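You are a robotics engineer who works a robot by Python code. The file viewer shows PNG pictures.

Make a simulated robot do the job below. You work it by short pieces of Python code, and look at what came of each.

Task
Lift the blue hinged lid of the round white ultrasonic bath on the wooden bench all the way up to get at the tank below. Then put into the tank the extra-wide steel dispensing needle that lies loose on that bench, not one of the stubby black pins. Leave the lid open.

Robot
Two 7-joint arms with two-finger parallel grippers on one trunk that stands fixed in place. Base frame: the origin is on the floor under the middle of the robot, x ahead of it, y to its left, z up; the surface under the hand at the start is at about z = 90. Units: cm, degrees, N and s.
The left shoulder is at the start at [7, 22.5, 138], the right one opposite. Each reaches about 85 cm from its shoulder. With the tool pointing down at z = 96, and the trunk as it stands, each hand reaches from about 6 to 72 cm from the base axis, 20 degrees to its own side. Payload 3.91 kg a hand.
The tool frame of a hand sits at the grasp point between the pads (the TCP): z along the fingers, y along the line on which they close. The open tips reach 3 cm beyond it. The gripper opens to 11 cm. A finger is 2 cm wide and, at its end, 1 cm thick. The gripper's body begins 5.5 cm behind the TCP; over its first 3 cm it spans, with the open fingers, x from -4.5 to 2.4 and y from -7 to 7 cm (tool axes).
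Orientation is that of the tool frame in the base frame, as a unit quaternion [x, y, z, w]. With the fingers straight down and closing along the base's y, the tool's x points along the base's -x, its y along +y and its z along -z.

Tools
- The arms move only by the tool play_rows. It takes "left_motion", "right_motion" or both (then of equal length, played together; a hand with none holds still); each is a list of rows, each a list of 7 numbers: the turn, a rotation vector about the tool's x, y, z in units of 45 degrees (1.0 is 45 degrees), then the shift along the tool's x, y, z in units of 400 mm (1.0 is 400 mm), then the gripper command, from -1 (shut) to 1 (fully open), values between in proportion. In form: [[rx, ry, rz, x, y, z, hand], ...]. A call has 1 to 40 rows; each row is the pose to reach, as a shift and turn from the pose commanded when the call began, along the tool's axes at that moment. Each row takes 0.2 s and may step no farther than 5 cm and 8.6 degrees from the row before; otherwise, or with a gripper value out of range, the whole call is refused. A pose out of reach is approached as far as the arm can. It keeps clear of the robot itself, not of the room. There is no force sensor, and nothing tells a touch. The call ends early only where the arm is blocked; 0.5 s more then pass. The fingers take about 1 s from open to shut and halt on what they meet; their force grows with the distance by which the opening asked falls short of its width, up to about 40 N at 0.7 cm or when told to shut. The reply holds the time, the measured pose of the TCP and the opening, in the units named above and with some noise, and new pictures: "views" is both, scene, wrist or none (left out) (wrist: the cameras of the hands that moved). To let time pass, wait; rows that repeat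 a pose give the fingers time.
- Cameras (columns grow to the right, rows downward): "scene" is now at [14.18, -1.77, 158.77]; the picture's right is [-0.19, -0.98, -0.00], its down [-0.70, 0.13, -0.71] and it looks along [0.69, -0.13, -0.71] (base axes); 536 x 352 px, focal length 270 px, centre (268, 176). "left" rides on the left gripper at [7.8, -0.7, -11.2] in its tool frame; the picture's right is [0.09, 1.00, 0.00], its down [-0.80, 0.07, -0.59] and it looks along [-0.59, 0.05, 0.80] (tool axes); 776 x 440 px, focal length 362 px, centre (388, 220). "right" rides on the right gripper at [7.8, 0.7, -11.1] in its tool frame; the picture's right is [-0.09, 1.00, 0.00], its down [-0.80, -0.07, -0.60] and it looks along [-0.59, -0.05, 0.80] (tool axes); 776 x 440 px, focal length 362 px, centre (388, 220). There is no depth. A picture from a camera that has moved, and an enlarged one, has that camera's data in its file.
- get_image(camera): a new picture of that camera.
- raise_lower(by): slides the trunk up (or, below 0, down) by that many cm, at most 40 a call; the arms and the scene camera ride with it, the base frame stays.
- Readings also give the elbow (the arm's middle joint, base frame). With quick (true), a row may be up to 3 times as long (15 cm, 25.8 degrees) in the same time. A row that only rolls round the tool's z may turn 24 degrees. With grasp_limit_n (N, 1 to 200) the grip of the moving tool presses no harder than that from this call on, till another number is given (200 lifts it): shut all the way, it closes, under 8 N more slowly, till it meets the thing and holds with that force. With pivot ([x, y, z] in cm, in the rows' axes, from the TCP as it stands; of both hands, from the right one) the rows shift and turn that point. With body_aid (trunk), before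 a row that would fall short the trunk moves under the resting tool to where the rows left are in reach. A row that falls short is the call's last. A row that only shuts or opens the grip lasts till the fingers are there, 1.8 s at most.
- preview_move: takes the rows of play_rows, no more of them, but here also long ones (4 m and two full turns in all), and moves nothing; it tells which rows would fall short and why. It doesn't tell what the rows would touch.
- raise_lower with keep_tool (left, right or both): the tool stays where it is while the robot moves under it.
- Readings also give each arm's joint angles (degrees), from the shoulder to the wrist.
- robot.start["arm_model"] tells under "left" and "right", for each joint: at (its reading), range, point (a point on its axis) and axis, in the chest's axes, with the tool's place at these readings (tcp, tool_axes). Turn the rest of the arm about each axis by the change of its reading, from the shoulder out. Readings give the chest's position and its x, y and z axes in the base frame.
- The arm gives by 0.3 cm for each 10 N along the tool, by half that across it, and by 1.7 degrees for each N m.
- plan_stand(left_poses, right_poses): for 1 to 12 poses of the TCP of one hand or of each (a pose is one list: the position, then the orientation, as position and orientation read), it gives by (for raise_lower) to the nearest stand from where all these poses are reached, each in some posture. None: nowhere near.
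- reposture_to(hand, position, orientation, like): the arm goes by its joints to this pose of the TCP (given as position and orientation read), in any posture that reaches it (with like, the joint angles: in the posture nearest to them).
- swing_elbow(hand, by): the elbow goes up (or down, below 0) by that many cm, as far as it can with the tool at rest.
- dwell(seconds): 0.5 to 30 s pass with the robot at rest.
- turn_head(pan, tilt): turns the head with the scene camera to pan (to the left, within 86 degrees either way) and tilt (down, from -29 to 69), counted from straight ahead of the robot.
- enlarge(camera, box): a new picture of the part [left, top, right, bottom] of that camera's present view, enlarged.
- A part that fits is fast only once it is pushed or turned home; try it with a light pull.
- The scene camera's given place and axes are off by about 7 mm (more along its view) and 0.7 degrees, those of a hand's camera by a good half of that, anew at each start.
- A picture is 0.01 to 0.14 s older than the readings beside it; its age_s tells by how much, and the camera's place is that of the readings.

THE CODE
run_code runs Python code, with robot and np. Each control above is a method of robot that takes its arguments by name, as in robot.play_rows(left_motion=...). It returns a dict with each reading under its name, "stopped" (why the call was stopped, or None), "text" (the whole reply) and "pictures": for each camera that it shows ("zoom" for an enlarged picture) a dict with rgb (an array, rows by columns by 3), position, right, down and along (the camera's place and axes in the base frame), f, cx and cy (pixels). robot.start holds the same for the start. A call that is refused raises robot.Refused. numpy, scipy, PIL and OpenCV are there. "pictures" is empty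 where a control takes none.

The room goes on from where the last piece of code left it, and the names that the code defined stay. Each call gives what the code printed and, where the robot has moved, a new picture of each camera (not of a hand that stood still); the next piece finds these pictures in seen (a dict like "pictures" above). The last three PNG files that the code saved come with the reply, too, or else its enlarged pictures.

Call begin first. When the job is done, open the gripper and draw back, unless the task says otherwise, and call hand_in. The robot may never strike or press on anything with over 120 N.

Request:
begin()

```text
The code runs in /workdir/runs/start0.
t: 0.0
left_position: [50.05, 10.28, 135.7]
left_orientation: [0.0, 1.0, 0.001, 0.001]
left_grip_width: 11.0
left_joint angles: [141.2, 15.8, -121.6, 84.1, -83.7, 49.5, 146.8]
left_elbow: [26.13, 28.73, 160.46]
right_position: [44.85, -29.12, 128.68]
right_orientation: [0.0, 1.0, 0.001, 0.0]
right_grip_width: 10.98
right_joint angles: [-18.2, 143.1, 24.5, 110.6, -64.1, 43.9, 142.0]
right_elbow: [16.36, -40.08, 160.64]
trunk travel left (down, up): [-87.5, 6.5]
chest position: [0.4, -0.07, 138.0]
chest axes: [[1.0, -0.0002, -0.0039], [0.0002, 1.0, 0.0009], [0.0039, -0.0009, 1.0]]
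head pan, tilt: [-10.7, 44.9]
at 0 s; pictures: scene, right, left
```

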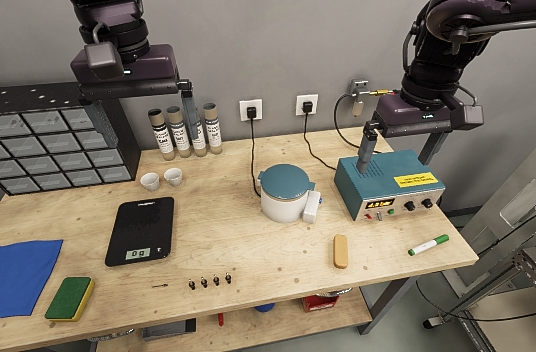

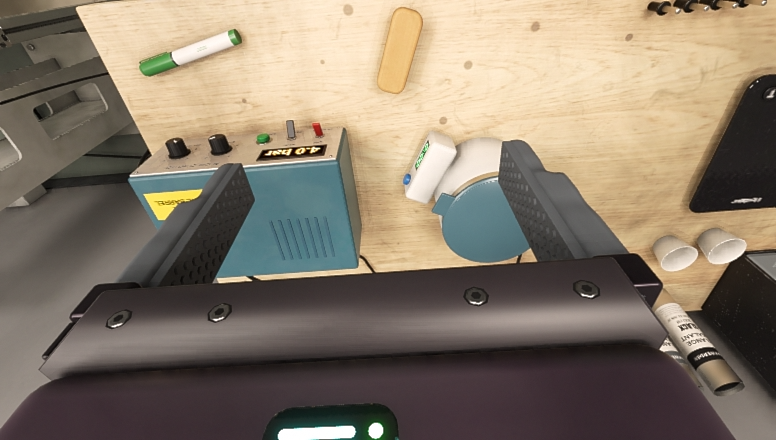

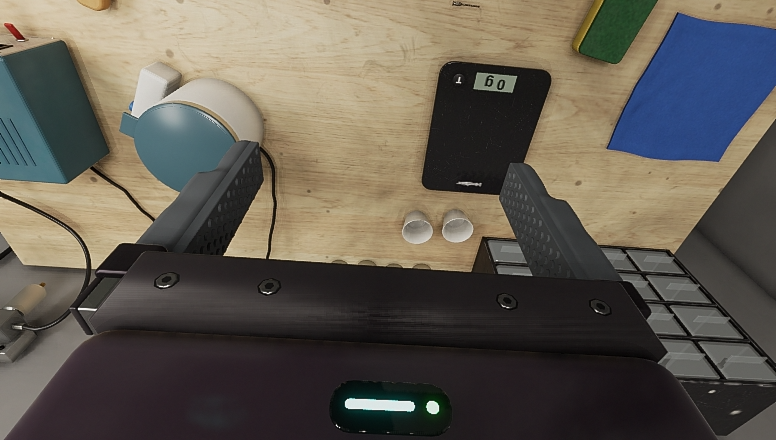

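```python
print(robot.start.keys())
print(robot.start['arm_model'])
for k,v in robot.start['pictures'].items():
    print(k,{a:b for a,b in v.items() if a!='rgb'})
from PIL import Image
def save(p,name,scale=1):
    im=Image.fromarray(np.array(p['rgb']).astype(np.uint8))
    if scale!=1: im=im.resize((int(im.width*scale),int(im.height*scale)),Image.LANCZOS)
    im.save(name)
r=robot.enlarge(camera='scene',box=[240,150,340,235]); z1=r['pictures']['zoom']; save(z1,'a.png')
r=robot.enlarge(camera='scene',box=[140,255,250,310]); z2=r['pictures']['zoom']; save(z2,'b.png')
r=robot.enlarge(camera='right',box=[390,115,560,275]); z3=r['pictures']['zoom']; save(z3,'c.png')
print(r['text'])
```

```text
dict_keys(['stopped', 'text', 't', 'left_position', 'left_orientation', 'left_grip_width', 'left_joint angles', 'left_elbow', 'right_position', 'right_orientation', 'right_grip_width', 'right_joint angles', 'right_elbow', 'trunk travel left (down, up)', 'chest position', 'chest axes', 'head pan, tilt', 'pictures', 'arm_model'])
{'left': {'at': [141.25, 15.84, -121.63, 84.07, -83.73, 49.45, 146.79], 'range': [[-66.0, 170.0], [-23.0, 147.0], [-147.0, 147.0], [2.0, 144.0], [-84.0, 84.0], [-115.0, 115.0], [-172.0, 172.0]], 'point': [[6.47, 15.62, 0.03], [6.47, 22.62, 0.03], [11.86, 25.08, 6.8], [25.55, 29.19, 22.31], [44.13, 7.48, 21.96], [48.93, 10.6, 17.12], [48.97, 10.59, 11.62]], 'axis': [[0.0, -1.0, 0.0009], [-0.7823, 0.0005, 0.6229], [-0.5993, -0.2736, -0.7524], [0.5769, 0.504, -0.6428], [-0.5387, -0.3567, -0.7632], [-0.5473, 0.8369, -0.0049], [-0.007, 0.0013, 1.0]], 'slides': [False, False, False, False, False, False, False], 'tcp': [49.07, 10.57, -1.88], 'tool_axes': [[-1.0, 0.0005, -0.007], [0.0006, 1.0, -0.0013], [0.007, -0.0013, -1.0]]}, 'right': {'at': [-18.2, 143.08, 24.54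, 110.65, -64.11, 43.86, 141.98], 'range': [[-66.0, 170.0], [-23.0, 147.0], [-147.0, 147.0], [2.0, 144.0], [-84.0, 84.0], [-115.0, 115.0], [-172.0, 172.0]], 'point': [[6.47, -15.38, 0.06], [6.47, -22.38, 0.06], [8.69, -27.78, 6.91], [15.75, -39.72, 22.81], [39.53, -25.72, 15.38], [43.66, -28.92, 10.0], [43.7, -28.92, 4.5]], 'axis': [[0.0, -1.0, 0.0009], [-0.9512, 0.0003, 0.3087], [0.2468, -0.6, 0.761], [-0.2263, 0.7279, 0.6473], [0.5632, -0.4444, 0.6967], [0.6162, 0.7876, 0.0043], [0.0068, 0.0002, -1.0]], 'slides': [False, False, False, False, False, False, False], 'tcp': [43.79, -28.92, -9.0], 'tool_axes': [[-1.0, 0.0003, -0.0068], [0.0003, 1.0, 0.0002], [0.0068, 0.0002, -1.0]]}}
scene {'position': array([ 14.18,  -1.77, 158.77]), 'right': array([-1.865e-01, -9.824e-01, -1.000e-04]), 'down': array([-0.6959,  0.1322, -0.7058]), 'along': array([ 0.6935, -0.1316, -0.7084]), 'f': 270.0, 'cx': 268.0, 'cy': 176.0, 'age_s': 0.036}
right {'position': array([ 36.96, -28.3 , 139.71]), 'right': array([0.0868, 0.9962, 0.0012]), 'down': array([ 0.8018, -0.0706,  0.5934]), 'along': array([ 0.5912, -0.0506, -0.805 ]), 'f': 361.8, 'cx': 388.0, 'cy': 220.0, 'age_s': 0.036}
left {'position': array([ 42.2 ,   9.83, 146.78]), 'right': array([-8.700e-02,  9.962e-01, -2.000e-04]), 'down': array([0.801 , 0.0701, 0.5945]), 'along': array([ 0.5923,  0.0516, -0.804 ]), 'f': 361.8, 'cx': 388.0, 'cy': 220.0, 'age_s': 0.041}
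2.75 times; it has an f, cx and cy of its own
at 0 s; pictures: a.png, b.png, c.png
```

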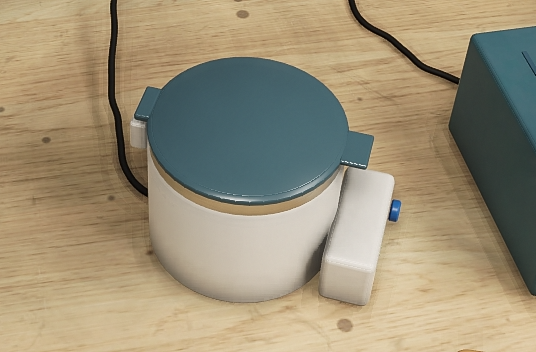

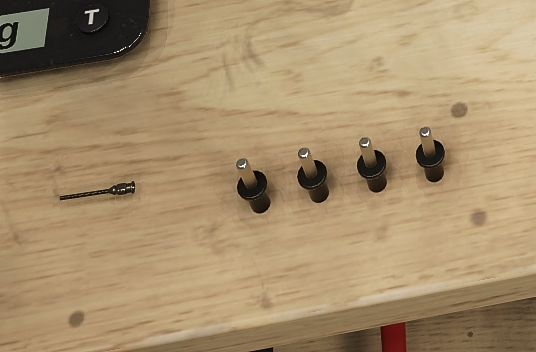

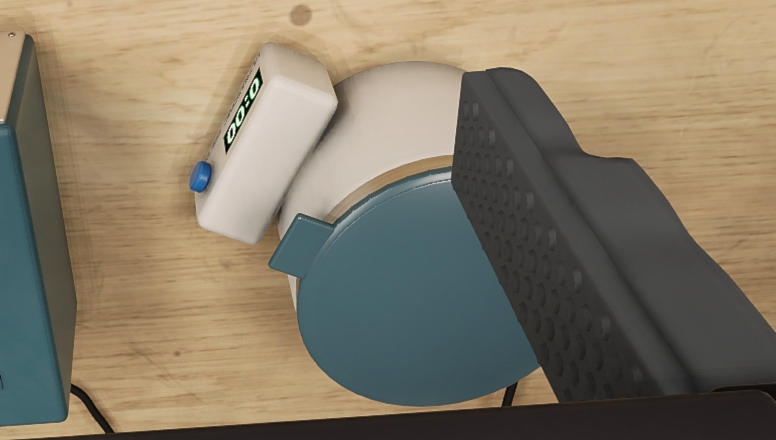

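```python
from scipy.spatial.transform import Rotation as Rot
def ray(p,u,v):
    d=np.array(p['along'])+np.array(p['right'])*(u-p['cx'])/p['f']+np.array(p['down'])*(v-p['cy'])/p['f']
    return np.array(p['position'],float), d/np.linalg.norm(d)
def onz(p,u,v,z):
    o,d=ray(p,u,v); return o+d*(z-o[2])/d[2]
def tri(*obs):
    A=np.zeros((3,3));b=np.zeros(3)
    for p,u,v in obs:
        o,d=ray(p,u,v);M=np.eye(3)-np.outer(d,d);A+=M;b+=M@o
    X=np.linalg.solve(A,b)
    res=[np.linalg.norm(np.cross(X-ray(p,u,v)[0],ray(p,u,v)[1])) for p,u,v in obs]
    return X.round(2),np.round(res,2)
def proj(p,X):
    d=np.array(X)-np.array(p['position']);z=d@p['along']
    return np.array([p['cx']+p['f']*(d@p['right'])/z,p['cy']+p['f']*(d@p['down'])/z])
S0=robot.start['pictures']
r=robot.enlarge(camera='left',box=[105,50,285,200]); z4=r['pictures']['zoom']; save(z4,'a.png')
r=robot.enlarge(camera='left',box=[420,0,520,50]); z5=r['pictures']['zoom']; save(z5,'b.png')
print('tab near corner',tri((z1,367,166),(z3,299,215)))
print('tab far corner',tri((z1,374,136),(z3,269,264)))
print('knot',tri((z1,345,325),(z3,300,14)))
print('button',tri((z1,397,210),(z3,199,176)))
print('needle',onz(z2,60,198,90),onz(z2,135,187,90))
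```

```text
tab near corner (array([ 60.84, -23.67, 102.88]), array([0.21, 0.21]))
tab far corner (array([ 63.43, -25.  , 102.8 ]), array([0.24, 0.24]))
knot (array([ 56.4 , -22.15,  91.06]), array([0.22, 0.22]))
button (array([ 63.34, -27.84,  94.44]), array([0.17, 0.17]))
needle [47.74390234 21.89584496 90.        ] [47.60978888 18.08025317 90.        ]
at 0 s; pictures: a.png, b.png
```

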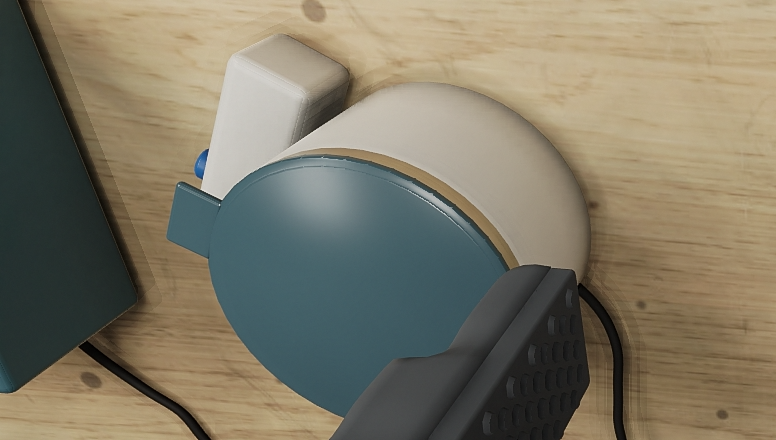

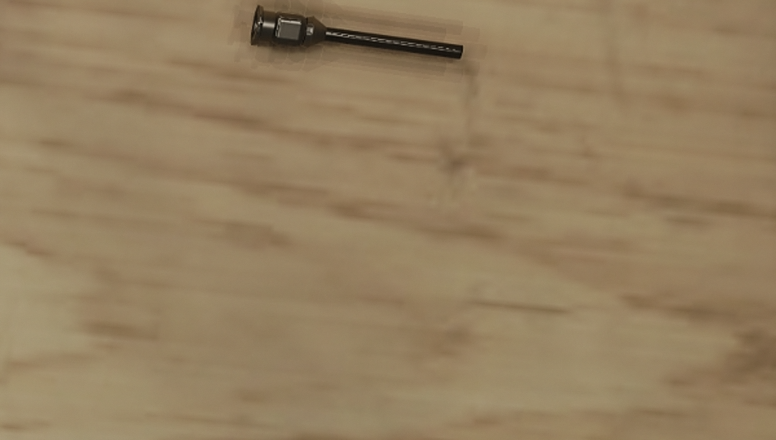

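```python
print('tab near corner',tri((z1,367,166),(z3,299,215),(z4,179,183)), tri((z3,299,215),(z4,179,183)))
print('tab far corner',tri((z1,374,136),(z3,269,264),(z4,167,237)), tri((z3,269,264),(z4,167,237)))
print('tab near root',tri((z1,341,163),(z3,334,226),(z4,221,203)),tri((z3,334,226),(z4,221,203)))
print('tab far root',tri((z1,349,131),(z3,304,278),(z4,210,258)),tri((z3,304,278),(z4,210,258)))
print('knot',tri((z1,345,325),(z3,300,14),(z4,314,10)),tri((z3,300,14),(z4,314,10)))
print('needle tip',tri((z2,60,198),(z5,463,52)),'hub',tri((z2,135,187),(z5,254,24)))
for z in (102,102.5,103):
    print(z,[onz(z1,u,v,z).round(1) for u,v in [(146,87),(134,117),(161,89),(149,121),(367,166),(374,136)]])
    pts=np.array([onz(z1,u,v,z) for u,v in [(148,125),(165,87),(200,64),(245,57),(290,64),(330,91),(348,132),(330,178),(290,199),(245,203),(200,195),(165,170)]])
    A=np.c_[2*pts[:,:2],np.ones(len(pts))];s=np.linalg.lstsq(A,(pts[:,:2]**2).sum(1),rcond=None)[0];print(s[:2],np.sqrt(s[2]+s[0]**2+s[1]**2))
```

```text
tab near corner (array([ 62.1 , -23.62, 100.84]), array([0.86, 0.21, 0.68])) (array([ 62.2 , -23.38, 100.14]), array([0.14, 0.14]))
tab far corner (array([ 64.78, -25.03, 100.79]), array([0.83, 0.21, 0.64])) (array([ 64.88, -24.82, 100.14]), array([0.13, 0.13]))
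tab near root (array([ 62.84, -22.  , 100.81]), array([0.78, 0.2 , 0.61])) (array([ 62.94, -21.75, 100.21]), array([0.11, 0.11]))
tab far root (array([ 65.65, -23.39, 100.83]), array([0.82, 0.18, 0.65])) (array([ 65.77, -23.14, 100.23]), array([0.17, 0.17]))
knot (array([ 57.24, -22.02,  89.05]), array([0.79, 0.24, 0.64])) (array([ 57.3 , -21.88,  88.07]), array([0.07, 0.07]))
needle tip (array([47.04, 21.97, 91.25]), array([0.5, 0.5])) hub (array([47.  , 18.33, 91.  ]), array([0.55, 0.55]))
102 [array([ 72.3, -10.5, 102. ]), array([ 69.4,  -9.1, 102. ]), array([ 71.9, -11.5, 102. ]), array([ 68.8, -10.1, 102. ]), array([ 61.8, -24. , 102. ]), array([ 64.4, -25.3, 102. ])]
[ 67.04225176 -16.89850798] 7.147929471508978
102.5 [array([ 71.8, -10.4, 102.5]), array([ 68.9,  -9.1, 102.5]), array([ 71.4, -11.5, 102.5]), array([ 68.3, -10.1, 102.5]), array([ 61.4, -23.8, 102.5]), array([ 64. , -25.1, 102.5])]
[ 66.57666913 -16.76526412] 7.0849743061796815
103 [array([ 71.2, -10.3, 103. ]), array([ 68.4,  -9. , 103. ]), array([ 70.8, -11.4, 103. ]), array([ 67.9, -10. , 103. ]), array([ 61. , -23.6, 103. ]), array([ 63.6, -24.9, 103. ])]
[ 66.1110865  -16.63202026] 7.022019140850608
at 0 s; pictures: none, as the robot has not moved
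```

```python
from scipy.spatial.transform import Slerp
last=dict(robot.start)
CMD={h:[np.array(last[h+'_position'],float),Rot.from_quat(last[h+'_orientation'])] for h in('left','right')}
GR={'left':1.0,'right':1.0}
def g_of(w): return float(np.clip(w/11*2-1,-1,1))
def upd(r):
    for k,v in r.items():
        if k!='pictures': last[k]=v
    return r
def meas(h): return np.array(last[h+'_position'],float),Rot.from_quat(last[h+'_orientation'])
def sync(h): CMD[h]=list(meas(h))
def mkrows(h,poses,grips,base=None):
    p0,R0=base or CMD[h]
    return [list(map(float,np.r_[(R0.inv()*R).as_rotvec(degrees=True)/45,R0.inv().apply(p-p0)/40,g])) for (p,R),g in zip(poses,grips)]
def interp(a,b,step=3.0,ang=6.0,nmin=1):
    (p0,R0),(p1,R1)=a,b
    n=max(nmin,int(np.ceil(max(np.linalg.norm(p1-p0)/step,np.degrees((R0.inv()*R1).magnitude())/ang))))
    s=Slerp([0,1],Rot.concatenate([R0,R1]))
    return [(p0+(p1-p0)*i/n,s(i/n)) for i in range(1,n+1)]
def show(h):
    p,R=meas(h)
    print(h,'t',last['t'],'pos',p,'err',(p-CMD[h][0]).round(2),'rot err',(R*CMD[h][1].inv()).as_rotvec(degrees=True).round(1),'w',last[h+'_grip_width'],'J',last[h+'_joint angles'],'elbow',last[h+'_elbow'],'chest',last['chest position'])
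def play(h,poses,grip=None,**kw):
    if grip is not None: GR[h]=grip
    r=None
    for i in range(0,len(poses),40):
        ch=poses[i:i+40]
        r=upd(robot.play_rows(**{h+'_motion':mkrows(h,ch,[GR[h]]*len(ch))},**kw))
        CMD[h]=[np.array(ch[-1][0]),ch[-1][1]]
        if r['stopped']:
            print('STOPPED',r['stopped'],r['text']); show(h); sync(h); return r
    show(h)
    return r
def go(h,p=None,R=None,grip=None,step=3.0,ang=6.0,nmin=1,**kw):
    p=CMD[h][0] if p is None else np.array(p,float); R=CMD[h][1] if R is None else R
    return play(h,interp(CMD[h],(p,R),step,ang,nmin),grip,**kw)
def preview(h,poses):
    r=robot.preview_move(**{h+'_motion':mkrows(h,poses,[GR[h]]*len(poses))}); print(r['text']); return r
RD=Rot.from_quat([0,1,0,0])
def ori(yaw=0,pitch=0,roll=0):
    # yaw about base z; pitch about tool y; roll about tool x
    return Rot.from_euler('z',yaw,degrees=True)*RD*Rot.from_euler('y',pitch,degrees=True)*Rot.from_euler('x',roll,degrees=True)
V={}
def snap(h,name):
    r=upd(robot.get_image(camera=h)); p=r['pictures'][h]; p['tcp']=meas(h) if h!='scene' else None; V[name]=p; return p
def zoom(h,box,name,fn=None):
    r=robot.enlarge(camera=h,box=[int(b) for b in box]); p=r['pictures']['zoom']; p['tcp']=meas(h) if h!='scene' else None; V[name]=p; save(p,fn or name+'.png'); return p
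preview('right',[(np.array([55,-20,118.]),ori(0,20))])
print(ori(0,20).as_matrix().round(2))
r=robot.get_image(camera='right'); print(r.keys())
```

```text
right hand would fall short: row 1 (row 1: joint 2, 5 at its end (1 is at the shoulder); short by 8.8 cm and 10.0 degrees; another posture of the arm reaches the last pose; with body_aid the robot looks for a place from which the rows are in reach)
[[-0.94  0.   -0.34]
 [ 0.    1.    0.  ]
 [ 0.34  0.   -0.94]]
dict_keys(['stopped', 'text', 'taken', 'pictures'])
at 0 s; pictures: scene
```

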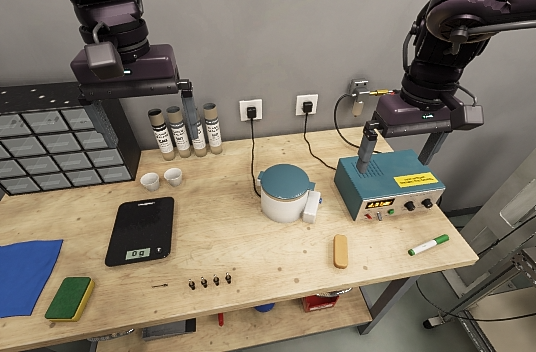

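```python
from scipy.optimize import least_squares
AM=robot.start['arm_model']
def fk(h,q,chest=None,full=False):
    m=AM[h];R=np.eye(3);t=np.zeros(3);pts=[]
    for i in range(7):
        a=np.array(m['axis'][i],float);a/=np.linalg.norm(a);p=np.array(m['point'][i],float)
        pts.append(R@p+t)
        Ri=Rot.from_rotvec(a*np.radians(q[i]-m['at'][i])).as_matrix()
        t=R@(p-Ri@p)+t;R=R@Ri
    P=R@np.array(m['tcp'])+t;Rt=R@np.array(m['tool_axes']).T
    C=np.array(last['chest axes']).T;c=np.array(last['chest position'] if chest is None else chest)
    if full: return [C@x+c for x in pts]+[C@P+c]
    return C@P+c,Rot.from_matrix(C@Rt)
print(fk('right',last['right_joint angles']),fk('left',last['left_joint angles']))
def ik(h,p,R,q0,chest=None,wc=0.02,wq=0.0):
    rg=np.array(AM[h]['range']);mid=rg.mean(1);half=(rg[:,1]-rg[:,0])/2
    def f(q):
        P,Q=fk(h,q,chest)
        return np.r_[P-p,(Q*R.inv()).as_rotvec(degrees=True)*0.3,wc*10*((q-mid)/half)**3,wq*(q-q0)]
    s=least_squares(f,np.clip(q0,rg[:,0]+.1,rg[:,1]-.1),bounds=(rg[:,0],rg[:,1]),max_nfev=40)
    return s.x,np.linalg.norm(s.fun[:6]),np.min(np.minimum(s.x-rg[:,0],rg[:,1]-s.x))
def iks(h,p,R,n=8,chest=None):
    rg=np.array(AM[h]['range']);rs=np.random.RandomState(0);out=[]
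    for i in range(n):
        q,e,m=ik(h,np.array(p,float),R,rs.uniform(rg[:,0],rg[:,1])*0.7+0.3*rg.mean(1),chest)
        if e<0.3 and not any(np.abs(q-o[0]).max()<15 for o in out): out.append((q,e,m))
    return out
import time
t0=time.time()
for name,p,R in [('view',[58,-20,118],ori(0,20)),('tab A0',[63,-23.5,103],ori(64)),('tab B0',[63,-23.5,103],ori(-116)),('topA',[71,-8,118],ori(64)),('topB',[71,-8,118],ori(-116))]:
    for q,e,m in iks('right',p,R): print(name,q.round(0),round(e,2),round(m),fk('right',q,full=True)[3].round(0))
print(time.time()-t0)
```

```text
(array([ 44.16071239, -29.00951885, 128.81068969]), Rotation.from_matrix(array([[-0.99999503,  0.00171556,  0.00264482],
                            [ 0.00171904,  0.99999766,  0.00131382],
                            [-0.00264256,  0.00131836, -0.99999564]]))) (array([ 49.43230545,  10.43867888, 135.89250708]), Rotation.from_matrix(array([[-9.99996486e-01,  2.14351726e-03,  1.55986819e-03],
                            [ 2.14252431e-03,  9.99997501e-01, -6.37956558e-04],
                            [-1.56123176e-03, -6.34612261e-04, -9.99998580e-01]])))
tab A0 [  86.   19. -104.   40.  -77.    9.   49.] 0.01 7 [ 36. -30. 135.]
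tab A0 [  92.   18. -121.   46.  -68.   22.   58.] 0.0 16 [ 36. -30. 138.]
tab A0 [100. -13. 141.  54.  52.  35. 157.] 0.0 6 [ 36. -17. 142.]
tab A0 [  40.    1.   -2.   63.   10. -103.  -73.] 0.0 12 [ 28. -23. 116.]
tab B0 [  93.   18. -125.   48.  -66.   25. -120.] 0.0 18 [ 36. -30. 139.]
tab B0 [  39.    1.   -1.   63.    6. -103.  110.] 0.02 12 [ 27. -23. 116.]
tab B0 [  42.    2.   -9.   60.   33. -103.   89.] 0.0 12 [ 28. -23. 117.]
topA [ 79. -12.  -1.  19.  -7. -98. -45.] 0.01 11 [ 36. -16. 134.]
topB [ 78. -13.  -3.  19.   6. -98. 124.] 0.01 10 [ 36. -16. 134.]
3.7083630561828613
at 0 s; pictures: none, as the robot has not moved
```

```python
def frame(z,x):
    z=np.array(z,float);z/=np.linalg.norm(z);x=np.array(x,float);x-=z*(x@z);x/=np.linalg.norm(x)
    return Rot.from_matrix(np.c_[x,np.cross(z,x),z])
hA=np.array([0.9,-0.44,0]);hA/=np.linalg.norm(hA);H=np.array([70.5,-9.7,101.])
def rotpose(p,R,ang):
    Q=Rot.from_rotvec(-hA*np.radians(ang));return H+Q.apply(p-H),Q*R
p0=np.array([61,-23.5,101.5]);R0=frame([1,0,0],[0,-1,0])
print(rotpose(p0,R0,90)[0])
for cz in (138,126):
  ch=[0.4,-0.07,cz]
  for q,e,m in iks('right',p0,R0,n=6,chest=ch):
    print(cz,q.round(0),round(m),fk('right',q,ch,full=True)[3].round(0))
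    for a in (30,60,90,115):
        q,e,m=ik('right',*rotpose(p0,R0,a),q,ch,wq=0.001);print('   ',a,q.round(0),round(e,2),round(m),fk('right',q,ch,full=True)[3].round(0))
  for nm,p,R in [('needle',[47,19,93],ori(90)),('tank',[67,-17,100],ori(64)),('above',[67,-17,110],ori(64))]:
    for q,e,m in iks('right',p,R,n=5,chest=ch): print(nm,cz,q.round(0),round(m),fk('right',q,ch,full=True)[3].round(0))
```

```text
[ 68.49740499  -8.16439889 117.57020043]
138 [  3.  27. -33.  85.  31.   1. -61.] 50 [ 10. -35. 111.]
    30 [ 14.  38. -42. 103.  30. -34. -84.] 0.0 41 [ 14. -40. 115.]
    60 [ 46.  37. -67. 101.  28. -68. -95.] 0.0 43 [ 25. -39. 121.]
    90 [ 63.  19. -74.  82.  -2. -86. -93.] 0.0 29 [ 33. -31. 125.]
    115 [ 71.  -4. -79.  49. -18. -88. -96.] 0.0 19 [ 35. -18. 128.]
138 [ 34.  43. -86.  81.  58. -19. -33.] 26 [ 20. -41. 119.]
    30 [ 36.  50. -72. 102.  38. -41. -65.] 0.0 42 [ 20. -44. 122.]
    60 [ 51.  40. -72. 102.  20. -69. -84.] 0.0 42 [ 26. -40. 123.]
    90 [ 63.  19. -73.  82.  -8. -86. -88.] 0.0 29 [ 33. -31. 126.]
    115 [ 71.  -4. -79.  49. -20. -88. -94.] 0.0 19 [ 35. -18. 129.]
tank 138 [ 60.   1.  -6.  25. -47. -82. -16.] 23 [ 34. -23. 125.]
tank 138 [  84.   -4. -147.   18.  -55.   48.   69.] 0 [ 36. -19. 133.]
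tank 138 [ 84.  -6. 147.  19.  54.  49. 172.] 0 [ 36. -20. 133.]
above 138 [  98.   -1. -144.   32.  -63.   49.   67.] 3 [ 37. -21. 141.]
above 138 [100. -10. 147.  35.  60.  49. 172.] 0 [ 36. -18. 142.]
above 138 [  53.   -4.   -7.   52.   12. -105.  -68.] 10 [ 32. -20. 122.]
126 [ -0.  28. -21. 106.  22. -15. -68.] 38 [  9. -36.  99.]
    30 [ 18.  39. -32. 116.  19. -50. -83.] 0.0 28 [ 16. -41. 104.]
    60 [ 48.  34. -46. 108.  -3. -79. -86.] 0.0 36 [ 27. -38. 110.]
    90 [ 66.  15. -55.  85. -22. -94. -93.] 0.0 21 [ 34. -29. 115.]
    115 [ 77.  -3. -65.  55. -29. -96. -99.] 0.0 19 [ 36. -19. 120.]
126 [ 42.  56. -83. 103.  52. -31. -38.] 32 [ 19. -46. 112.]
    30 [ 47.  59. -66. 116.  18. -54. -53.] 0.0 28 [ 20. -47. 115.]
    60 [ 50.  35. -46. 108. -17. -79. -71.] 0.0 36 [ 27. -39. 111.]
    90 [ 66.  15. -54.  84. -28. -94. -87.] 0.0 21 [ 34. -28. 115.]
    115 [ 77.  -3. -65.  54. -31. -96. -97.] 0.0 19 [ 36. -19. 120.]
126 [ 18.  48. -52. 105.  41. -23. -50.] 39 [ 14. -44. 106.]
    30 [ 31.  52. -48. 116.  19. -53. -66.] 0.0 28 [ 18. -45. 110.]
    60 [ 49.  35. -46. 108. -10. -79. -79.] 0.0 36 [ 27. -38. 110.]
    90 [ 66.  15. -54.  85. -25. -94. -90.] 0.0 21 [ 34. -29. 115.]
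    115 [ 77.  -3. -65.  55. -30. -96. -98.] 0.0 19 [ 36. -19. 120.]
tank 126 [ 101.   -1. -145.   34.  -63.   51.   67.] 2 [ 37. -21. 130.]
tank 126 [103. -11. 147.  38.  61.  50. 172.] 0 [ 36. -18. 131.]
tank 126 [  54.   -4.   -8.   53.   14. -108.  -70.] 7 [ 32. -20. 110.]
at 0 s; pictures: none, as the robot has not moved
```

```python
pv=np.array([54,-20,122.]);Rv=frame([0.75,0,-0.66],[0,-1,0])
q,e,m=ik('right',pv,Rv,np.array([30,30,-50,100,20,-50,-80.]));print(q.round(),e,m,fk('right',q,full=True)[3])
r=upd(robot.reposture_to(hand='right',position=list(pv),orientation=list(Rv.as_quat()),like=list(map(float,q))))
print(r['text']);CMD['right']=[pv,Rv];show('right')
p=snap('right','r1')
```

```text
[ 14.  11. -14. 127.  27. -91. -99.] 0.0017548532188271986 16.963883256444575 [ 15.66824833 -27.57350223 109.71877336]
t: 5.0
left_position: [50.03, 10.3, 135.72]
left_orientation: [0.0, 1.0, 0.002, 0.0]
left_grip_width: 11.0
left_joint angles: [141.2, 15.8, -121.5, 84.0, -83.9, 49.4, 146.7]
left_elbow: [26.13, 28.73, 160.46]
right_position: [53.99, -20.04, 121.91]
right_orientation: [0.645, -0.644, 0.291, -0.291]
right_grip_width: 10.98
right_joint angles: [91.3, 59.7, -83.7, 124.9, -71.7, -38.6, 57.4]
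right_elbow: [23.81, -47.65, 138.94]
trunk travel left (down, up): [-87.5, 6.5]
chest position: [0.42, -0.07, 138.0]
chest axes: [[1.0, 0.0, -0.004], [0.0, 1.0, 0.0008], [0.004, -0.0008, 1.0]]
head pan, tilt: [-10.7, 44.9]
right t 5.0 pos [ 53.99 -20.04 121.91] err [-0.01 -0.04 -0.09] rot err [-0.   0.1  0.1] w 10.98 J [91.3, 59.7, -83.7, 124.9, -71.7, -38.6, 57.4] elbow [23.81, -47.65, 138.94] chest [0.42, -0.07, 138.0]
at 5 s; pictures: scene, right
```

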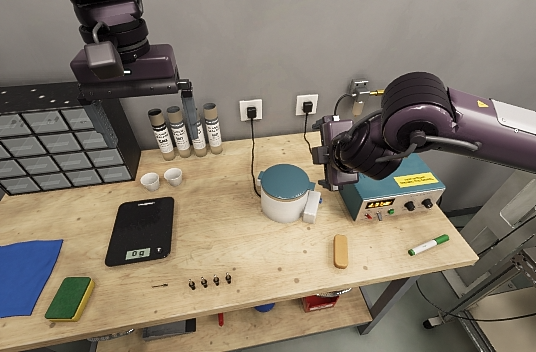

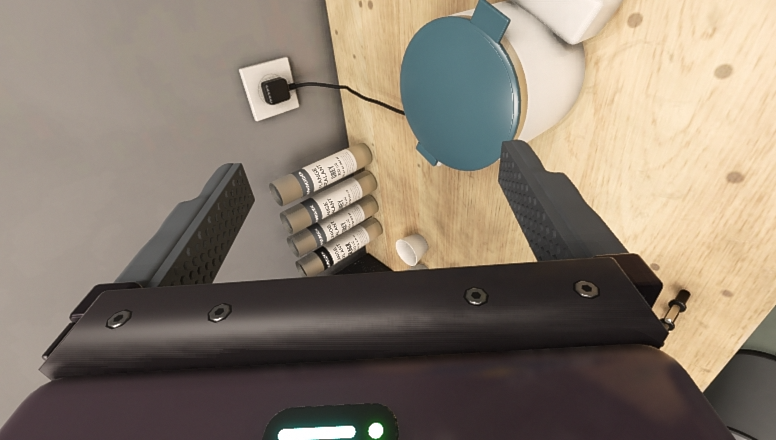

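```python
go('right',[56,-24,116],frame([0.7,0,-0.7],[0,-1,0]));save(snap('right','r2'),'a.png')
go('right',[61,-17,114],frame([0.68,0,-0.73],[1,0,1]));save(snap('right','r3'),'b.png')
P=(np.array([62,-9,114.]),frame([0.68,0.1,-0.73],[0.2,1,0.3]))
preview('right',interp(CMD['right'],P))
```

```text
right t 6.1 pos [ 56.01 -24.   116.02] err [0.01 0.   0.02] rot err [ 0.1 -0.1 -0.1] w 10.98 J [83.8, 65.1, -86.7, 118.4, -56.8, -37.5, 41.2] elbow [21.47, -48.87, 136.78] chest [0.58, -0.22, 137.9]
right t 9.8 pos [ 60.84 -16.9  114.02] err [-0.16  0.1   0.02] rot err [ 0.1 -0.1  0.1] w 10.98 J [95.8, 45.7, -102.7, 105.0, -55.2, -34.4, -38.8] elbow [29.17, -42.75, 139.4] chest [0.61, -0.05, 137.51]
every row is in reach
at 10 s; pictures: scene, right, a.png, b.png
```

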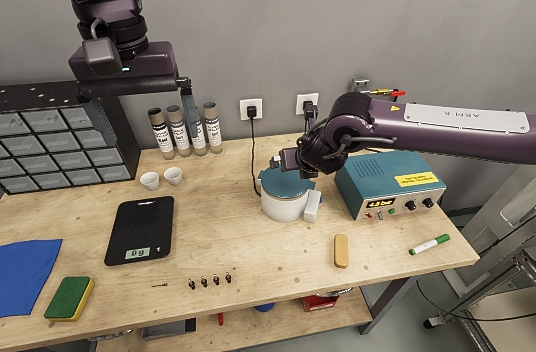

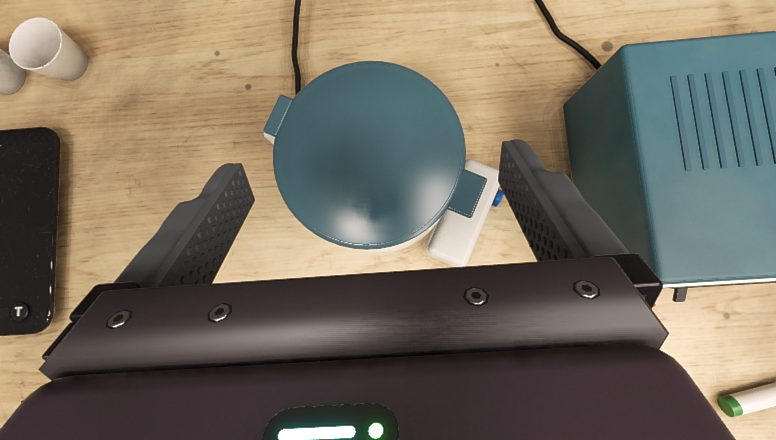

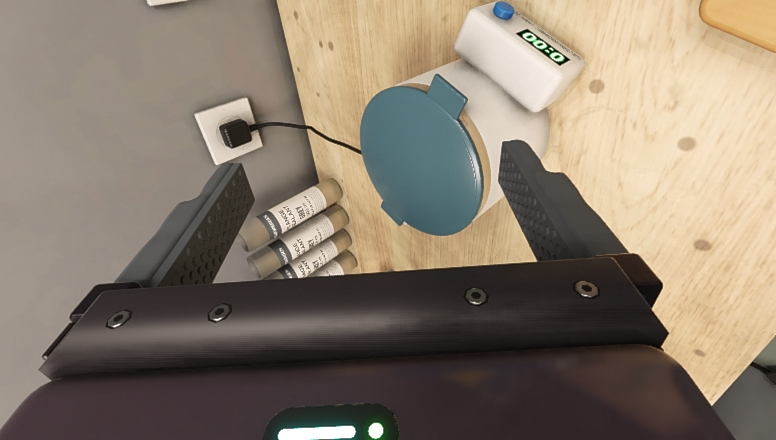

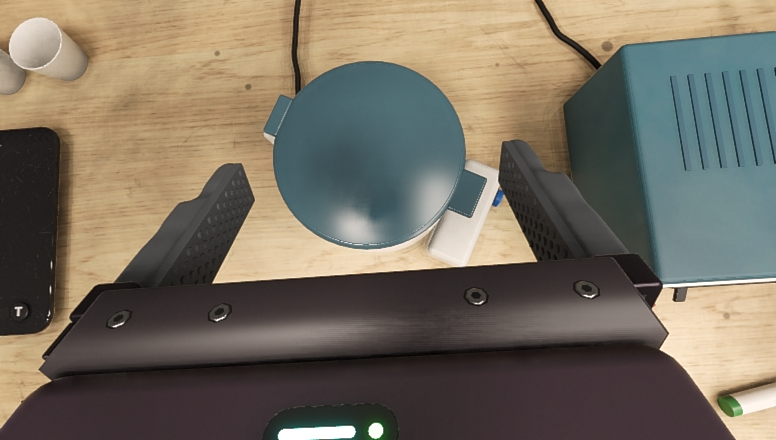

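```python
zoom('right',[240,40,520,280],'r3z','a.png')
go('right',*P);save(snap('right','r4'),'b.png')
```

```text
right t 13.3 pos [ 61.94  -9.12 114.12] err [-0.06 -0.12  0.12] rot err [-0.   0.3 -0.2] w 10.98 J [104.3, 31.8, -114.7, 100.1, -47.7, -27.8, -99.8] elbow [33.03, -36.92, 143.86] chest [0.66, -0.17, 138.02]
at 13 s; pictures: scene, right, a.png, b.png
```

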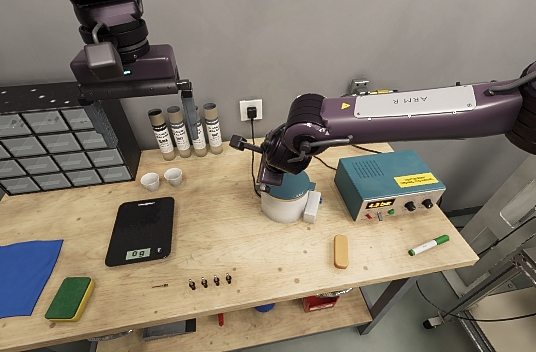

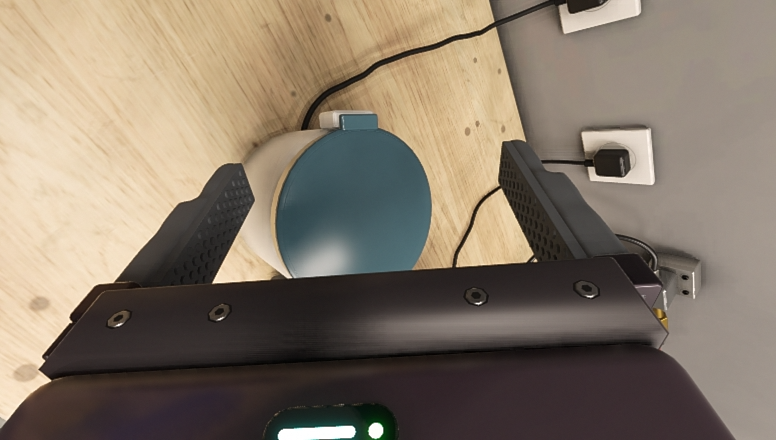

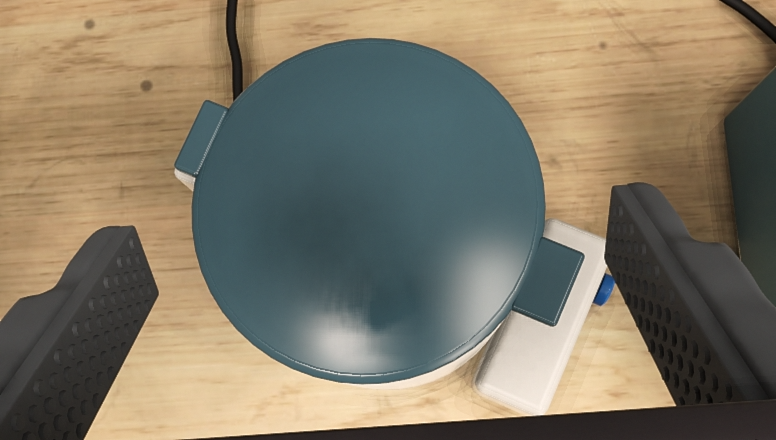

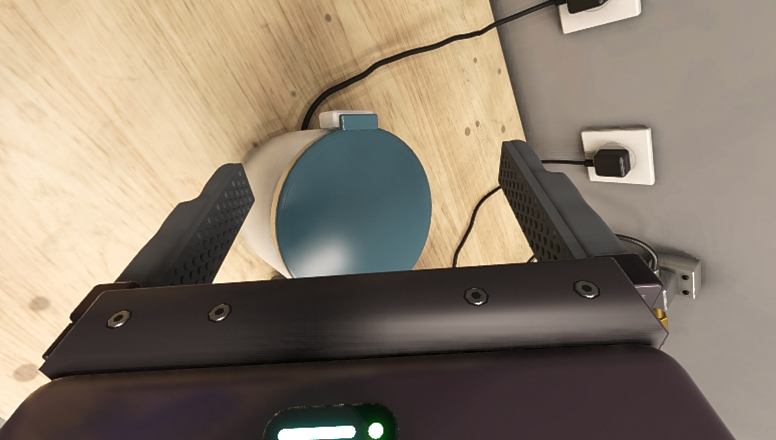

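```python
zoom('right',[300,90,400,146],'r4z','a.png')
import cv2
V['r0']=S0['right'];V['l0']=S0['left'];V['s0']=S0['scene']
CAL={'r':np.zeros(6),'l':np.zeros(6),'s':np.zeros(6)}
def corr(p,c):
    M=np.c_[p['right'],p['down'],p['along']]
    U,_,Vt=np.linalg.svd(M);M=U@Vt
    M2=M@Rot.from_rotvec(np.radians(c[3:])).as_matrix()
    q=dict(p);q['position']=np.array(p['position'])+M@c[:3];q['right'],q['down'],q['along']=M2.T
    return q
def C(n): return corr(V[n],CAL[n[0]])
def projN(p,X):
    d=X-np.array(p['position']);z=d@p['along']
    return np.stack([p['cx']+p['f']*(d@p['right'])/z,p['cy']+p['f']*(d@p['down'])/z],-1),z
X0,X1,Y0,Y1,RES=38,95,-50,45,0.1
def rect(p,z,mask_hand=True):
    xs=np.arange(X0,X1,RES);ys=np.arange(Y0,Y1,RES)
    G=np.stack(list(np.meshgrid(xs,ys,indexing='ij'))+[np.full((len(xs),len(ys)),z)],-1)
    uv,d=projN(p,G);uv[d<1]=-100
    im=np.array(p['rgb']).astype(np.uint8)
    return cv2.remap(im,uv[...,0].astype(np.float32)-.5,uv[...,1].astype(np.float32)-.5,cv2.INTER_CUBIC)
def woodmask(im):
    f=cv2.GaussianBlur(im,(0,0),3).astype(float)
    return (f[...,0]>140)&(f[...,0]-f[...,2]>28)&(f[...,0]-f[...,2]<85)
def prep(im):
    g=cv2.cvtColor(im,cv2.COLOR_RGB2GRAY).astype(np.float32)
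    return cv2.GaussianBlur(g,(0,0),1.2)-cv2.GaussianBlur(g,(0,0),6)
def match(names,z,S=22,W=22,thr=0.75):
    ims={n:rect(C(n),z) for n in names};ms={n:woodmask(ims[n]) for n in names};gs={n:prep(ims[n]) for n in names}
    out=[]
    for i,a in enumerate(names):
      for b in names[i+1:]:
        cnt=0;pa,pb=C(a),C(b)
        for r_ in range(W+S,ims[a].shape[0]-W-S,25):
          for c_ in range(W+S,ims[a].shape[1]-W-S,25):
            if ms[a][r_-W-5:r_+W+5,c_-W-5:c_+W+5].mean()<.99 or ms[b][r_-W-5:r_+W+5,c_-W-5:c_+W+5].mean()<.97: continue
            T=gs[a][r_-W:r_+W+1,c_-W:c_+W+1];I=gs[b][r_-W-S:r_+W+S+1,c_-W-S:c_+W+S+1]
            cc=cv2.matchTemplate(I,T,cv2.TM_CCOEFF_NORMED);k=np.unravel_index(cc.argmax(),cc.shape)
            if cc[k]<thr or min(k)==0 or max(k)==2*S: continue
            sub=lambda a_,b_,c__:0.5*(a_-c__)/(a_-2*b_+c__)
            dr=k[0]-S+sub(cc[k[0]-1,k[1]],cc[k],cc[k[0]+1,k[1]]);dc=k[1]-S+sub(cc[k[0],k[1]-1],cc[k],cc[k[0],k[1]+1])
            A=np.array([X0+r_*RES,Y0+c_*RES,z]);B=A+[dr*RES,dc*RES,0]
            out.append((a,proj(pa,A),b,proj(pb,B)));cnt+=1
        if cnt: print(a,b,cnt,end='; ')
    return out
def onzN(p,uv,z):
    d=np.array(p['along'])+np.outer((uv[:,0]-p['cx'])/p['f'],p['right'])+np.outer((uv[:,1]-p['cy'])/p['f'],p['down'])
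    return p['position']+d*((z-p['position'][2])/d[:,2])[:,None]
def solve(M,z0=90):
    pairs={}
    for a,ua,b,ub in M: pairs.setdefault((a,b),[]).append(np.r_[ua,ub])
    names=sorted({n for k in pairs for n in k})
    def f(x):
        cal={'r':x[1:7],'l':x[7:13],'s':x[13:19]};res=[]
        ex=x[19:].reshape(-1,6)
        cams={n:corr(V[n],cal[n[0]]+ex[i]) for i,n in enumerate(names)}
        for (a,b),L in pairs.items():
            L=np.array(L);res.append(((onzN(cams[a],L[:,:2],x[0])-onzN(cams[b],L[:,2:],x[0]))[:,:2]/0.08).ravel())
        res=np.concatenate(res);res=np.sign(res)*np.sqrt(2*np.log1p(res**2/2))
        sg=np.array([.25]*3+[.25]*3)
        return np.r_[res,x[1:7]/sg,x[7:13]/sg,x[13:19]/sg/1.8,(ex/np.array([.04]*3+[.08]*3)).ravel()]
    s=least_squares(f,np.r_[z0,CAL['r'],CAL['l'],CAL['s'],np.zeros(6*len(names))])
    x=s.x;cov=np.linalg.inv(s.jac.T@s.jac);sd=np.sqrt(np.diag(cov))
    print('\nz',x[0].round(2),sd[0].round(2),'rms',np.sqrt(np.mean(s.fun**2)).round(2))
    for i,k in enumerate('rls'): CAL[k]=x[1+6*i:7+6*i];print(k,CAL[k].round(2),sd[1+6*i:7+6*i].round(2))
    print(dict(zip(names,x[19:].reshape(-1,6).round(2).tolist())))
    return x[0]
names=['r0','r1','r2','r3','r4','l0','s0']
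M=match(names,90);ZB=solve(M)
M=match(names,ZB,S=10,thr=0.7);ZB=solve(M,ZB)
```

```text
r0 r1 34; r0 r2 14; r0 r3 9; r0 r4 11; r0 l0 91; r0 s0 133; r1 r2 23; r1 r3 36; r1 r4 2; r1 l0 44; r1 s0 61; r2 r3 9; r2 l0 9; r2 s0 25; r3 r4 2; r3 l0 48; r3 s0 1; r4 l0 21; r4 s0 15; l0 s0 107; 
z 90.01 0.12 rms 0.34
r [ 0.54 -0.    0.09 -0.17  0.45  0.17] [0.04 0.06 0.08 0.05 0.06 0.09]
l [ 0.04  0.15 -0.47 -0.2  -0.   -0.12] [0.1  0.11 0.11 0.1  0.1  0.11]
s [-1.1   0.48 -0.    0.01 -0.07 -0.33] [0.11 0.1  0.15 0.1  0.1  0.1 ]
{'l0': [0.0, 0.0, -0.01, -0.02, -0.0, -0.01], 'r0': [0.0, 0.0, 0.0, -0.03, -0.05, 0.07], 'r1': [0.02, -0.04, -0.03, 0.05, -0.0, -0.01], 'r2': [0.0, 0.01, 0.06, -0.01, 0.09, 0.02], 'r3': [-0.02, -0.02, -0.01, 0.03, -0.01, -0.0], 'r4': [0.0, 0.04, -0.02, -0.06, 0.01, -0.05], 's0': [-0.01, 0.0, -0.0, 0.0, -0.0, -0.01]}
r0 r1 39; r0 r2 19; r0 r3 36; r0 r4 14; r0 l0 98; r0 s0 142; r1 r2 38; r1 r3 35; r1 r4 5; r1 l0 67; r1 s0 75; r2 r3 9; r2 r4 10; r2 l0 27; r2 s0 40; r3 r4 4; r3 l0 56; r3 s0 40; r4 l0 22; r4 s0 25; l0 s0 143; 
z 89.99 0.11 rms 0.38
r [ 0.54 -0.01  0.08 -0.16  0.44  0.24] [0.04 0.05 0.08 0.05 0.05 0.07]
l [ 0.07  0.16 -0.48 -0.23 -0.02 -0.06] [0.09 0.09 0.11 0.09 0.09 0.1 ]
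s [-1.15  0.5  -0.03  0.03 -0.05 -0.28] [0.09 0.08 0.14 0.09 0.1  0.1 ]
{'l0': [0.0, 0.0, -0.01, -0.02, -0.0, -0.01], 'r0': [0.01, 0.01, -0.0, -0.03, -0.05, 0.05], 'r1': [0.02, -0.05, -0.02, 0.05, -0.02, -0.01], 'r2': [-0.0, 0.0, 0.07, 0.01, 0.09, 0.03], 'r3': [-0.02, -0.02, -0.01, 0.01, -0.02, 0.0], 'r4': [0.0, 0.05, -0.03, -0.06, 0.03, -0.06], 's0': [-0.01, 0.0, -0.0, 0.0, -0.0, -0.01]}
at 13 s; pictures: a.png
```

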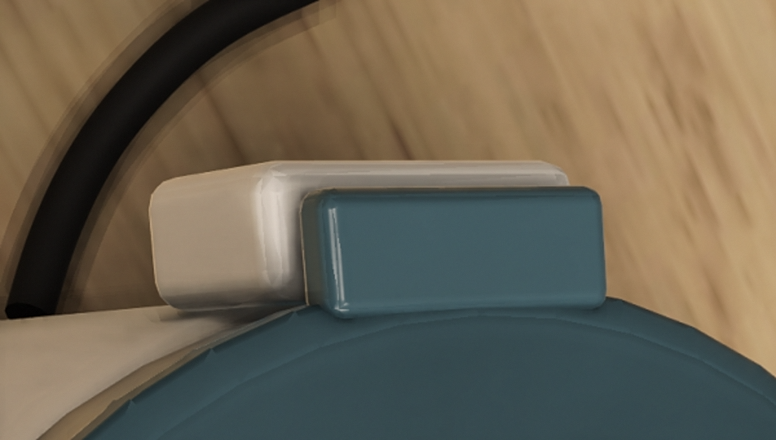

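```python
V['sz1']=z1;V['sz2']=z2;V['rz3']=z3;V['lz4']=z4;V['lz5']=z5
def T(*o): return tri(*[(C(n),u,v) for n,u,v in o])
print('tab near corner',T(('sz1',367,166),('rz3',299,215),('lz4',179,183),('r3z',557,326),('r2',467,100)))
print('tab far corner',T(('sz1',374,136),('rz3',269,264),('lz4',167,237),('r3z',585,254),('r2',438,73)))
print('tab near root',T(('sz1',341,163),('rz3',334,226),('lz4',221,203),('r3z',512,309)))
print('tab far root',T(('sz1',349,131),('rz3',304,278),('lz4',210,258),('r3z',543,237)))
print('hinge far out',T(('sz1',147,87),('r3z',206,100),('r4z',600,188)))
print('hinge near out',T(('sz1',135,115),('r3z',175,167),('r4z',327,192)))
print('hinge far in',T(('sz1',161,89),('r3z',228,108),('r4z',604,305)))
print('hinge near in',T(('sz1',149,119),('r3z',196,177),('r4z',341,315)))
print('needle tip',T(('sz2',60,198),('lz5',463,52)),'hub',T(('sz2',135,187),('lz5',254,24)))
print('box top near outer',T(('sz1',375,268),('r3z',542,413),('rz3',256,112)))
print('button',T(('sz1',397,210),('rz3',199,176),('r2',503,10),('r3z',606,290)))
def crop(n,box,sc,fn,pts=[],lines=[]):
    from PIL import ImageDraw
    p=C(n);im=Image.fromarray(np.array(p['rgb']).astype(np.uint8)).crop(box);im=im.resize((im.width*sc,im.height*sc),Image.LANCZOS);d=ImageDraw.Draw(im)
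    for X in pts:
        u,v=(proj(p,X)-box[:2])*sc;d.ellipse([u-2,v-2,u+2,v+2],fill='red')
    for L in lines:
        d.line([tuple((proj(p,X)-box[:2])*sc) for X in L],fill='yellow')
    im.save(fn)
crop('r2',(350,0,600,245),4,'a.png')
```

```text
tab near corner (array([ 61.72, -22.74, 101.62]), array([0.11, 0.07, 0.1 , 0.08, 0.01]))
tab far corner (array([ 64.44, -24.15, 101.49]), array([0.12, 0.12, 0.02, 0.04, 0.07]))
tab near root (array([ 62.48, -21.13, 101.56]), array([0.03, 0.06, 0.04, 0.02]))
tab far root (array([ 65.24, -22.51, 101.61]), array([0.05, 0.07, 0.06, 0.08]))
hinge far out (array([ 72.19,  -9.29, 101.61]), array([0.02, 0.07, 0.06]))
hinge near out (array([ 69.41,  -7.93, 101.69]), array([0.06, 0.09, 0.1 ]))
hinge far in (array([ 71.65, -10.25, 101.73]), array([0.04, 0.03, 0.03]))
hinge near in (array([ 68.87,  -8.86, 101.75]), array([0.05, 0.07, 0.11]))
needle tip (array([47.09, 22.78, 90.39]), array([0.02, 0.02])) hub (array([47.01, 19.04, 90.33]), array([0.03, 0.03]))
box top near outer (array([ 58.72, -23.38,  94.95]), array([0.52, 0.63, 1.1 ]))
button (array([ 64.23, -26.98,  93.22]), array([0.01, 0.11, 0.09, 0.03]))
at 13 s; pictures: a.png
```

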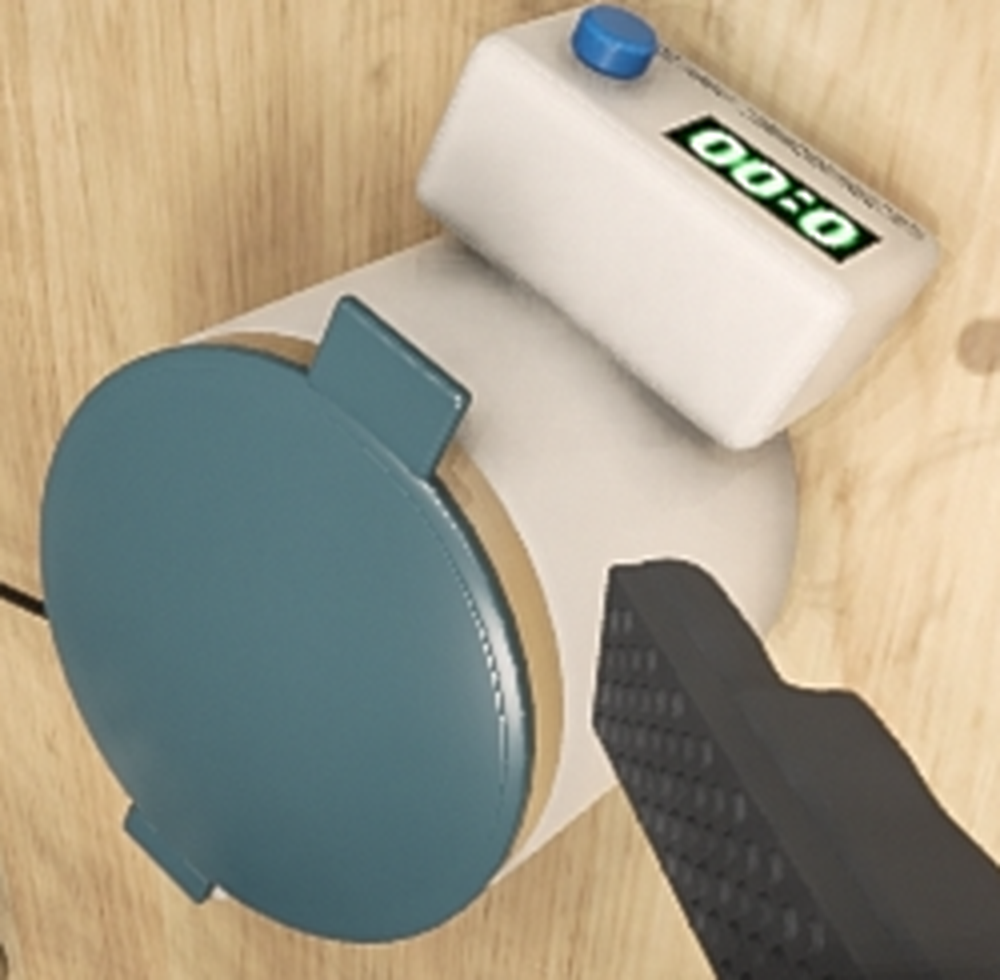

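```python
pts=onzN(C('r3z'),np.array([(192,212),(215,124),(280,59),(370,38),(460,62),(526,131),(545,205),(495,335),(440,371),(370,384),(290,366),(219,303)],float),101.4)
A=np.c_[2*pts[:,:2],np.ones(len(pts))];s=np.linalg.lstsq(A,(pts[:,:2]**2).sum(1),rcond=None)[0];print(s[:2],np.sqrt(s[2]+s[0]**2+s[1]**2))
LC=np.r_[s[:2],0];tA=np.array([-7.72,-14.84,0]);tA/=np.linalg.norm(tA);hA=np.array([-tA[1],tA[0],0]);print(tA,hA)
def loc(X): d=np.array(X)-LC;return np.array([d@hA,d@tA,d[2]]).round(2)
def glob(a,b,z): return LC+a*hA+b*tA+[0,0,z]
for X in [(61.72,-22.74,101.6),(64.44,-24.15,101.5),(62.48,-21.13,101.6),(72.19,-9.29,101.6),(69.41,-7.93,101.7),(71.65,-10.25,101.7),(68.87,-8.86,101.7)]: print(loc(X))
Z=np.array([0,0,1.])
for cz in (138,126):
  ch=[0.4,-0.07,cz]
  for nm,p,R in [('needle90',[47,19.7,93],ori(90)),('needle-90',[47,19.7,93],ori(-90))]+[('tank%d_%d'%(a,zz),glob(0,1,zz),frame(hA*np.sin(np.radians(a))-Z*np.cos(np.radians(a)),hA)) for a in (15,30) for zz in (99,108)]:
    for q,e,m in iks('left',p,R,n=4,chest=ch): print(nm,cz,q.round(0),round(m),fk('left',q,ch,full=True)[3].round(0))
```

```text
[ 67.13699954 -15.67976938] 7.207436659710744
[-0.46150331 -0.88713849  0.        ] [ 0.88713849 -0.46150331  0.        ]
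[ -1.55   8.76 101.6 ]
[  1.52   8.76 101.5 ]
[ -1.62   6.98 101.6 ]
[  1.53  -8.   101.6 ]
[ -1.56  -7.92 101.7 ]
[  1.5  -6.9 101.7]
[ -1.61  -6.85 101.7 ]
needle90 138 [  5.   1.  -8.  94.  12. -99.  85.] 16 [ 11.  23. 108.]
needle90 138 [   6.    4.  -13.   93.   30. -100.   73.] 15 [ 12.  24. 108.]
needle-90 138 [  78.   38. -109.   88.  -64.   -8.   49.] 20 [ 31.  40. 132.]
tank30_108 138 [  67.  -20.  -45.   28.  -41.  -51. -121.] 3 [ 33.  11. 128.]
tank30_108 138 [ 78. -23. -74.  17. -52. -24. -93.] 0 [ 33.   9. 133.]
needle90 126 [ -66.  147.   43.  104.  -54.   13. -114.] 0 [ 31.  38. 135.]
needle-90 126 [ 103.   40. -120.  101.  -67.    5.   60.] 17 [ 31.  40. 130.]
tank30_99 126 [  69.  -19.  -43.   30.  -46.  -53. -117.] 4 [ 33.  11. 117.]
tank30_99 126 [ 83. -23. -79.  19. -57. -19. -86.] 0 [ 34.   9. 123.]
tank30_108 126 [  82.  -21.  -42.   24.  -60.  -51. -104.] 2 [ 34.  10. 124.]
tank30_108 126 [ 105.  -23. -121.   33.  -52.   21.  -48.] 0 [ 33.   9. 132.]
at 13 s; pictures: none, as the robot has not moved
```

```python
PL=(np.array([45,27,114.]),ori(-90))
r=preview('left',interp(CMD['left'],PL))
if 'every row' in r['text']:
    go('left',*PL); save(snap('left','l1'),'a.png')
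phi=np.radians(20)
zt=hA*np.cos(phi)-tA*np.sin(phi);xt=hA*np.sin(phi)+tA*np.cos(phi)
Rt=frame(zt,xt)
corner=glob(0.5,7.65,101.4)   # inner tip corner of the fingers
Pt=corner+xt*1.0-zt*3.0
print(Pt,zt,xt)
pre=Pt-zt*6
preview('right',interp(CMD['right'],(np.array([54,-21,116.]),frame([0.9,-.1,-0.3],[0,-1,0])))+interp((np.array([54,-21,116.]),frame([0.9,-.1,-0.3],[0,-1,0])),(pre+Z*6,Rt),5,8))
```

```text
every row is in reach
left t 17.5 pos [ 44.62  27.12 114.03] err [-0.38  0.12  0.03] rot err [-0.2  0.3 -0.1] w 11.0 J [128.7, 51.6, -134.3, 112.9, -69.8, 16.5, 55.0] elbow [23.3, 45.21, 149.19] chest [0.63, 0.21, 137.96]
[ 60.94537369 -23.29785531 101.4       ] [ 0.99148092 -0.13025202  0.        ] [-0.13025202 -0.99148092  0.        ]
every row is in reach
at 18 s; pictures: scene, left, a.png
```

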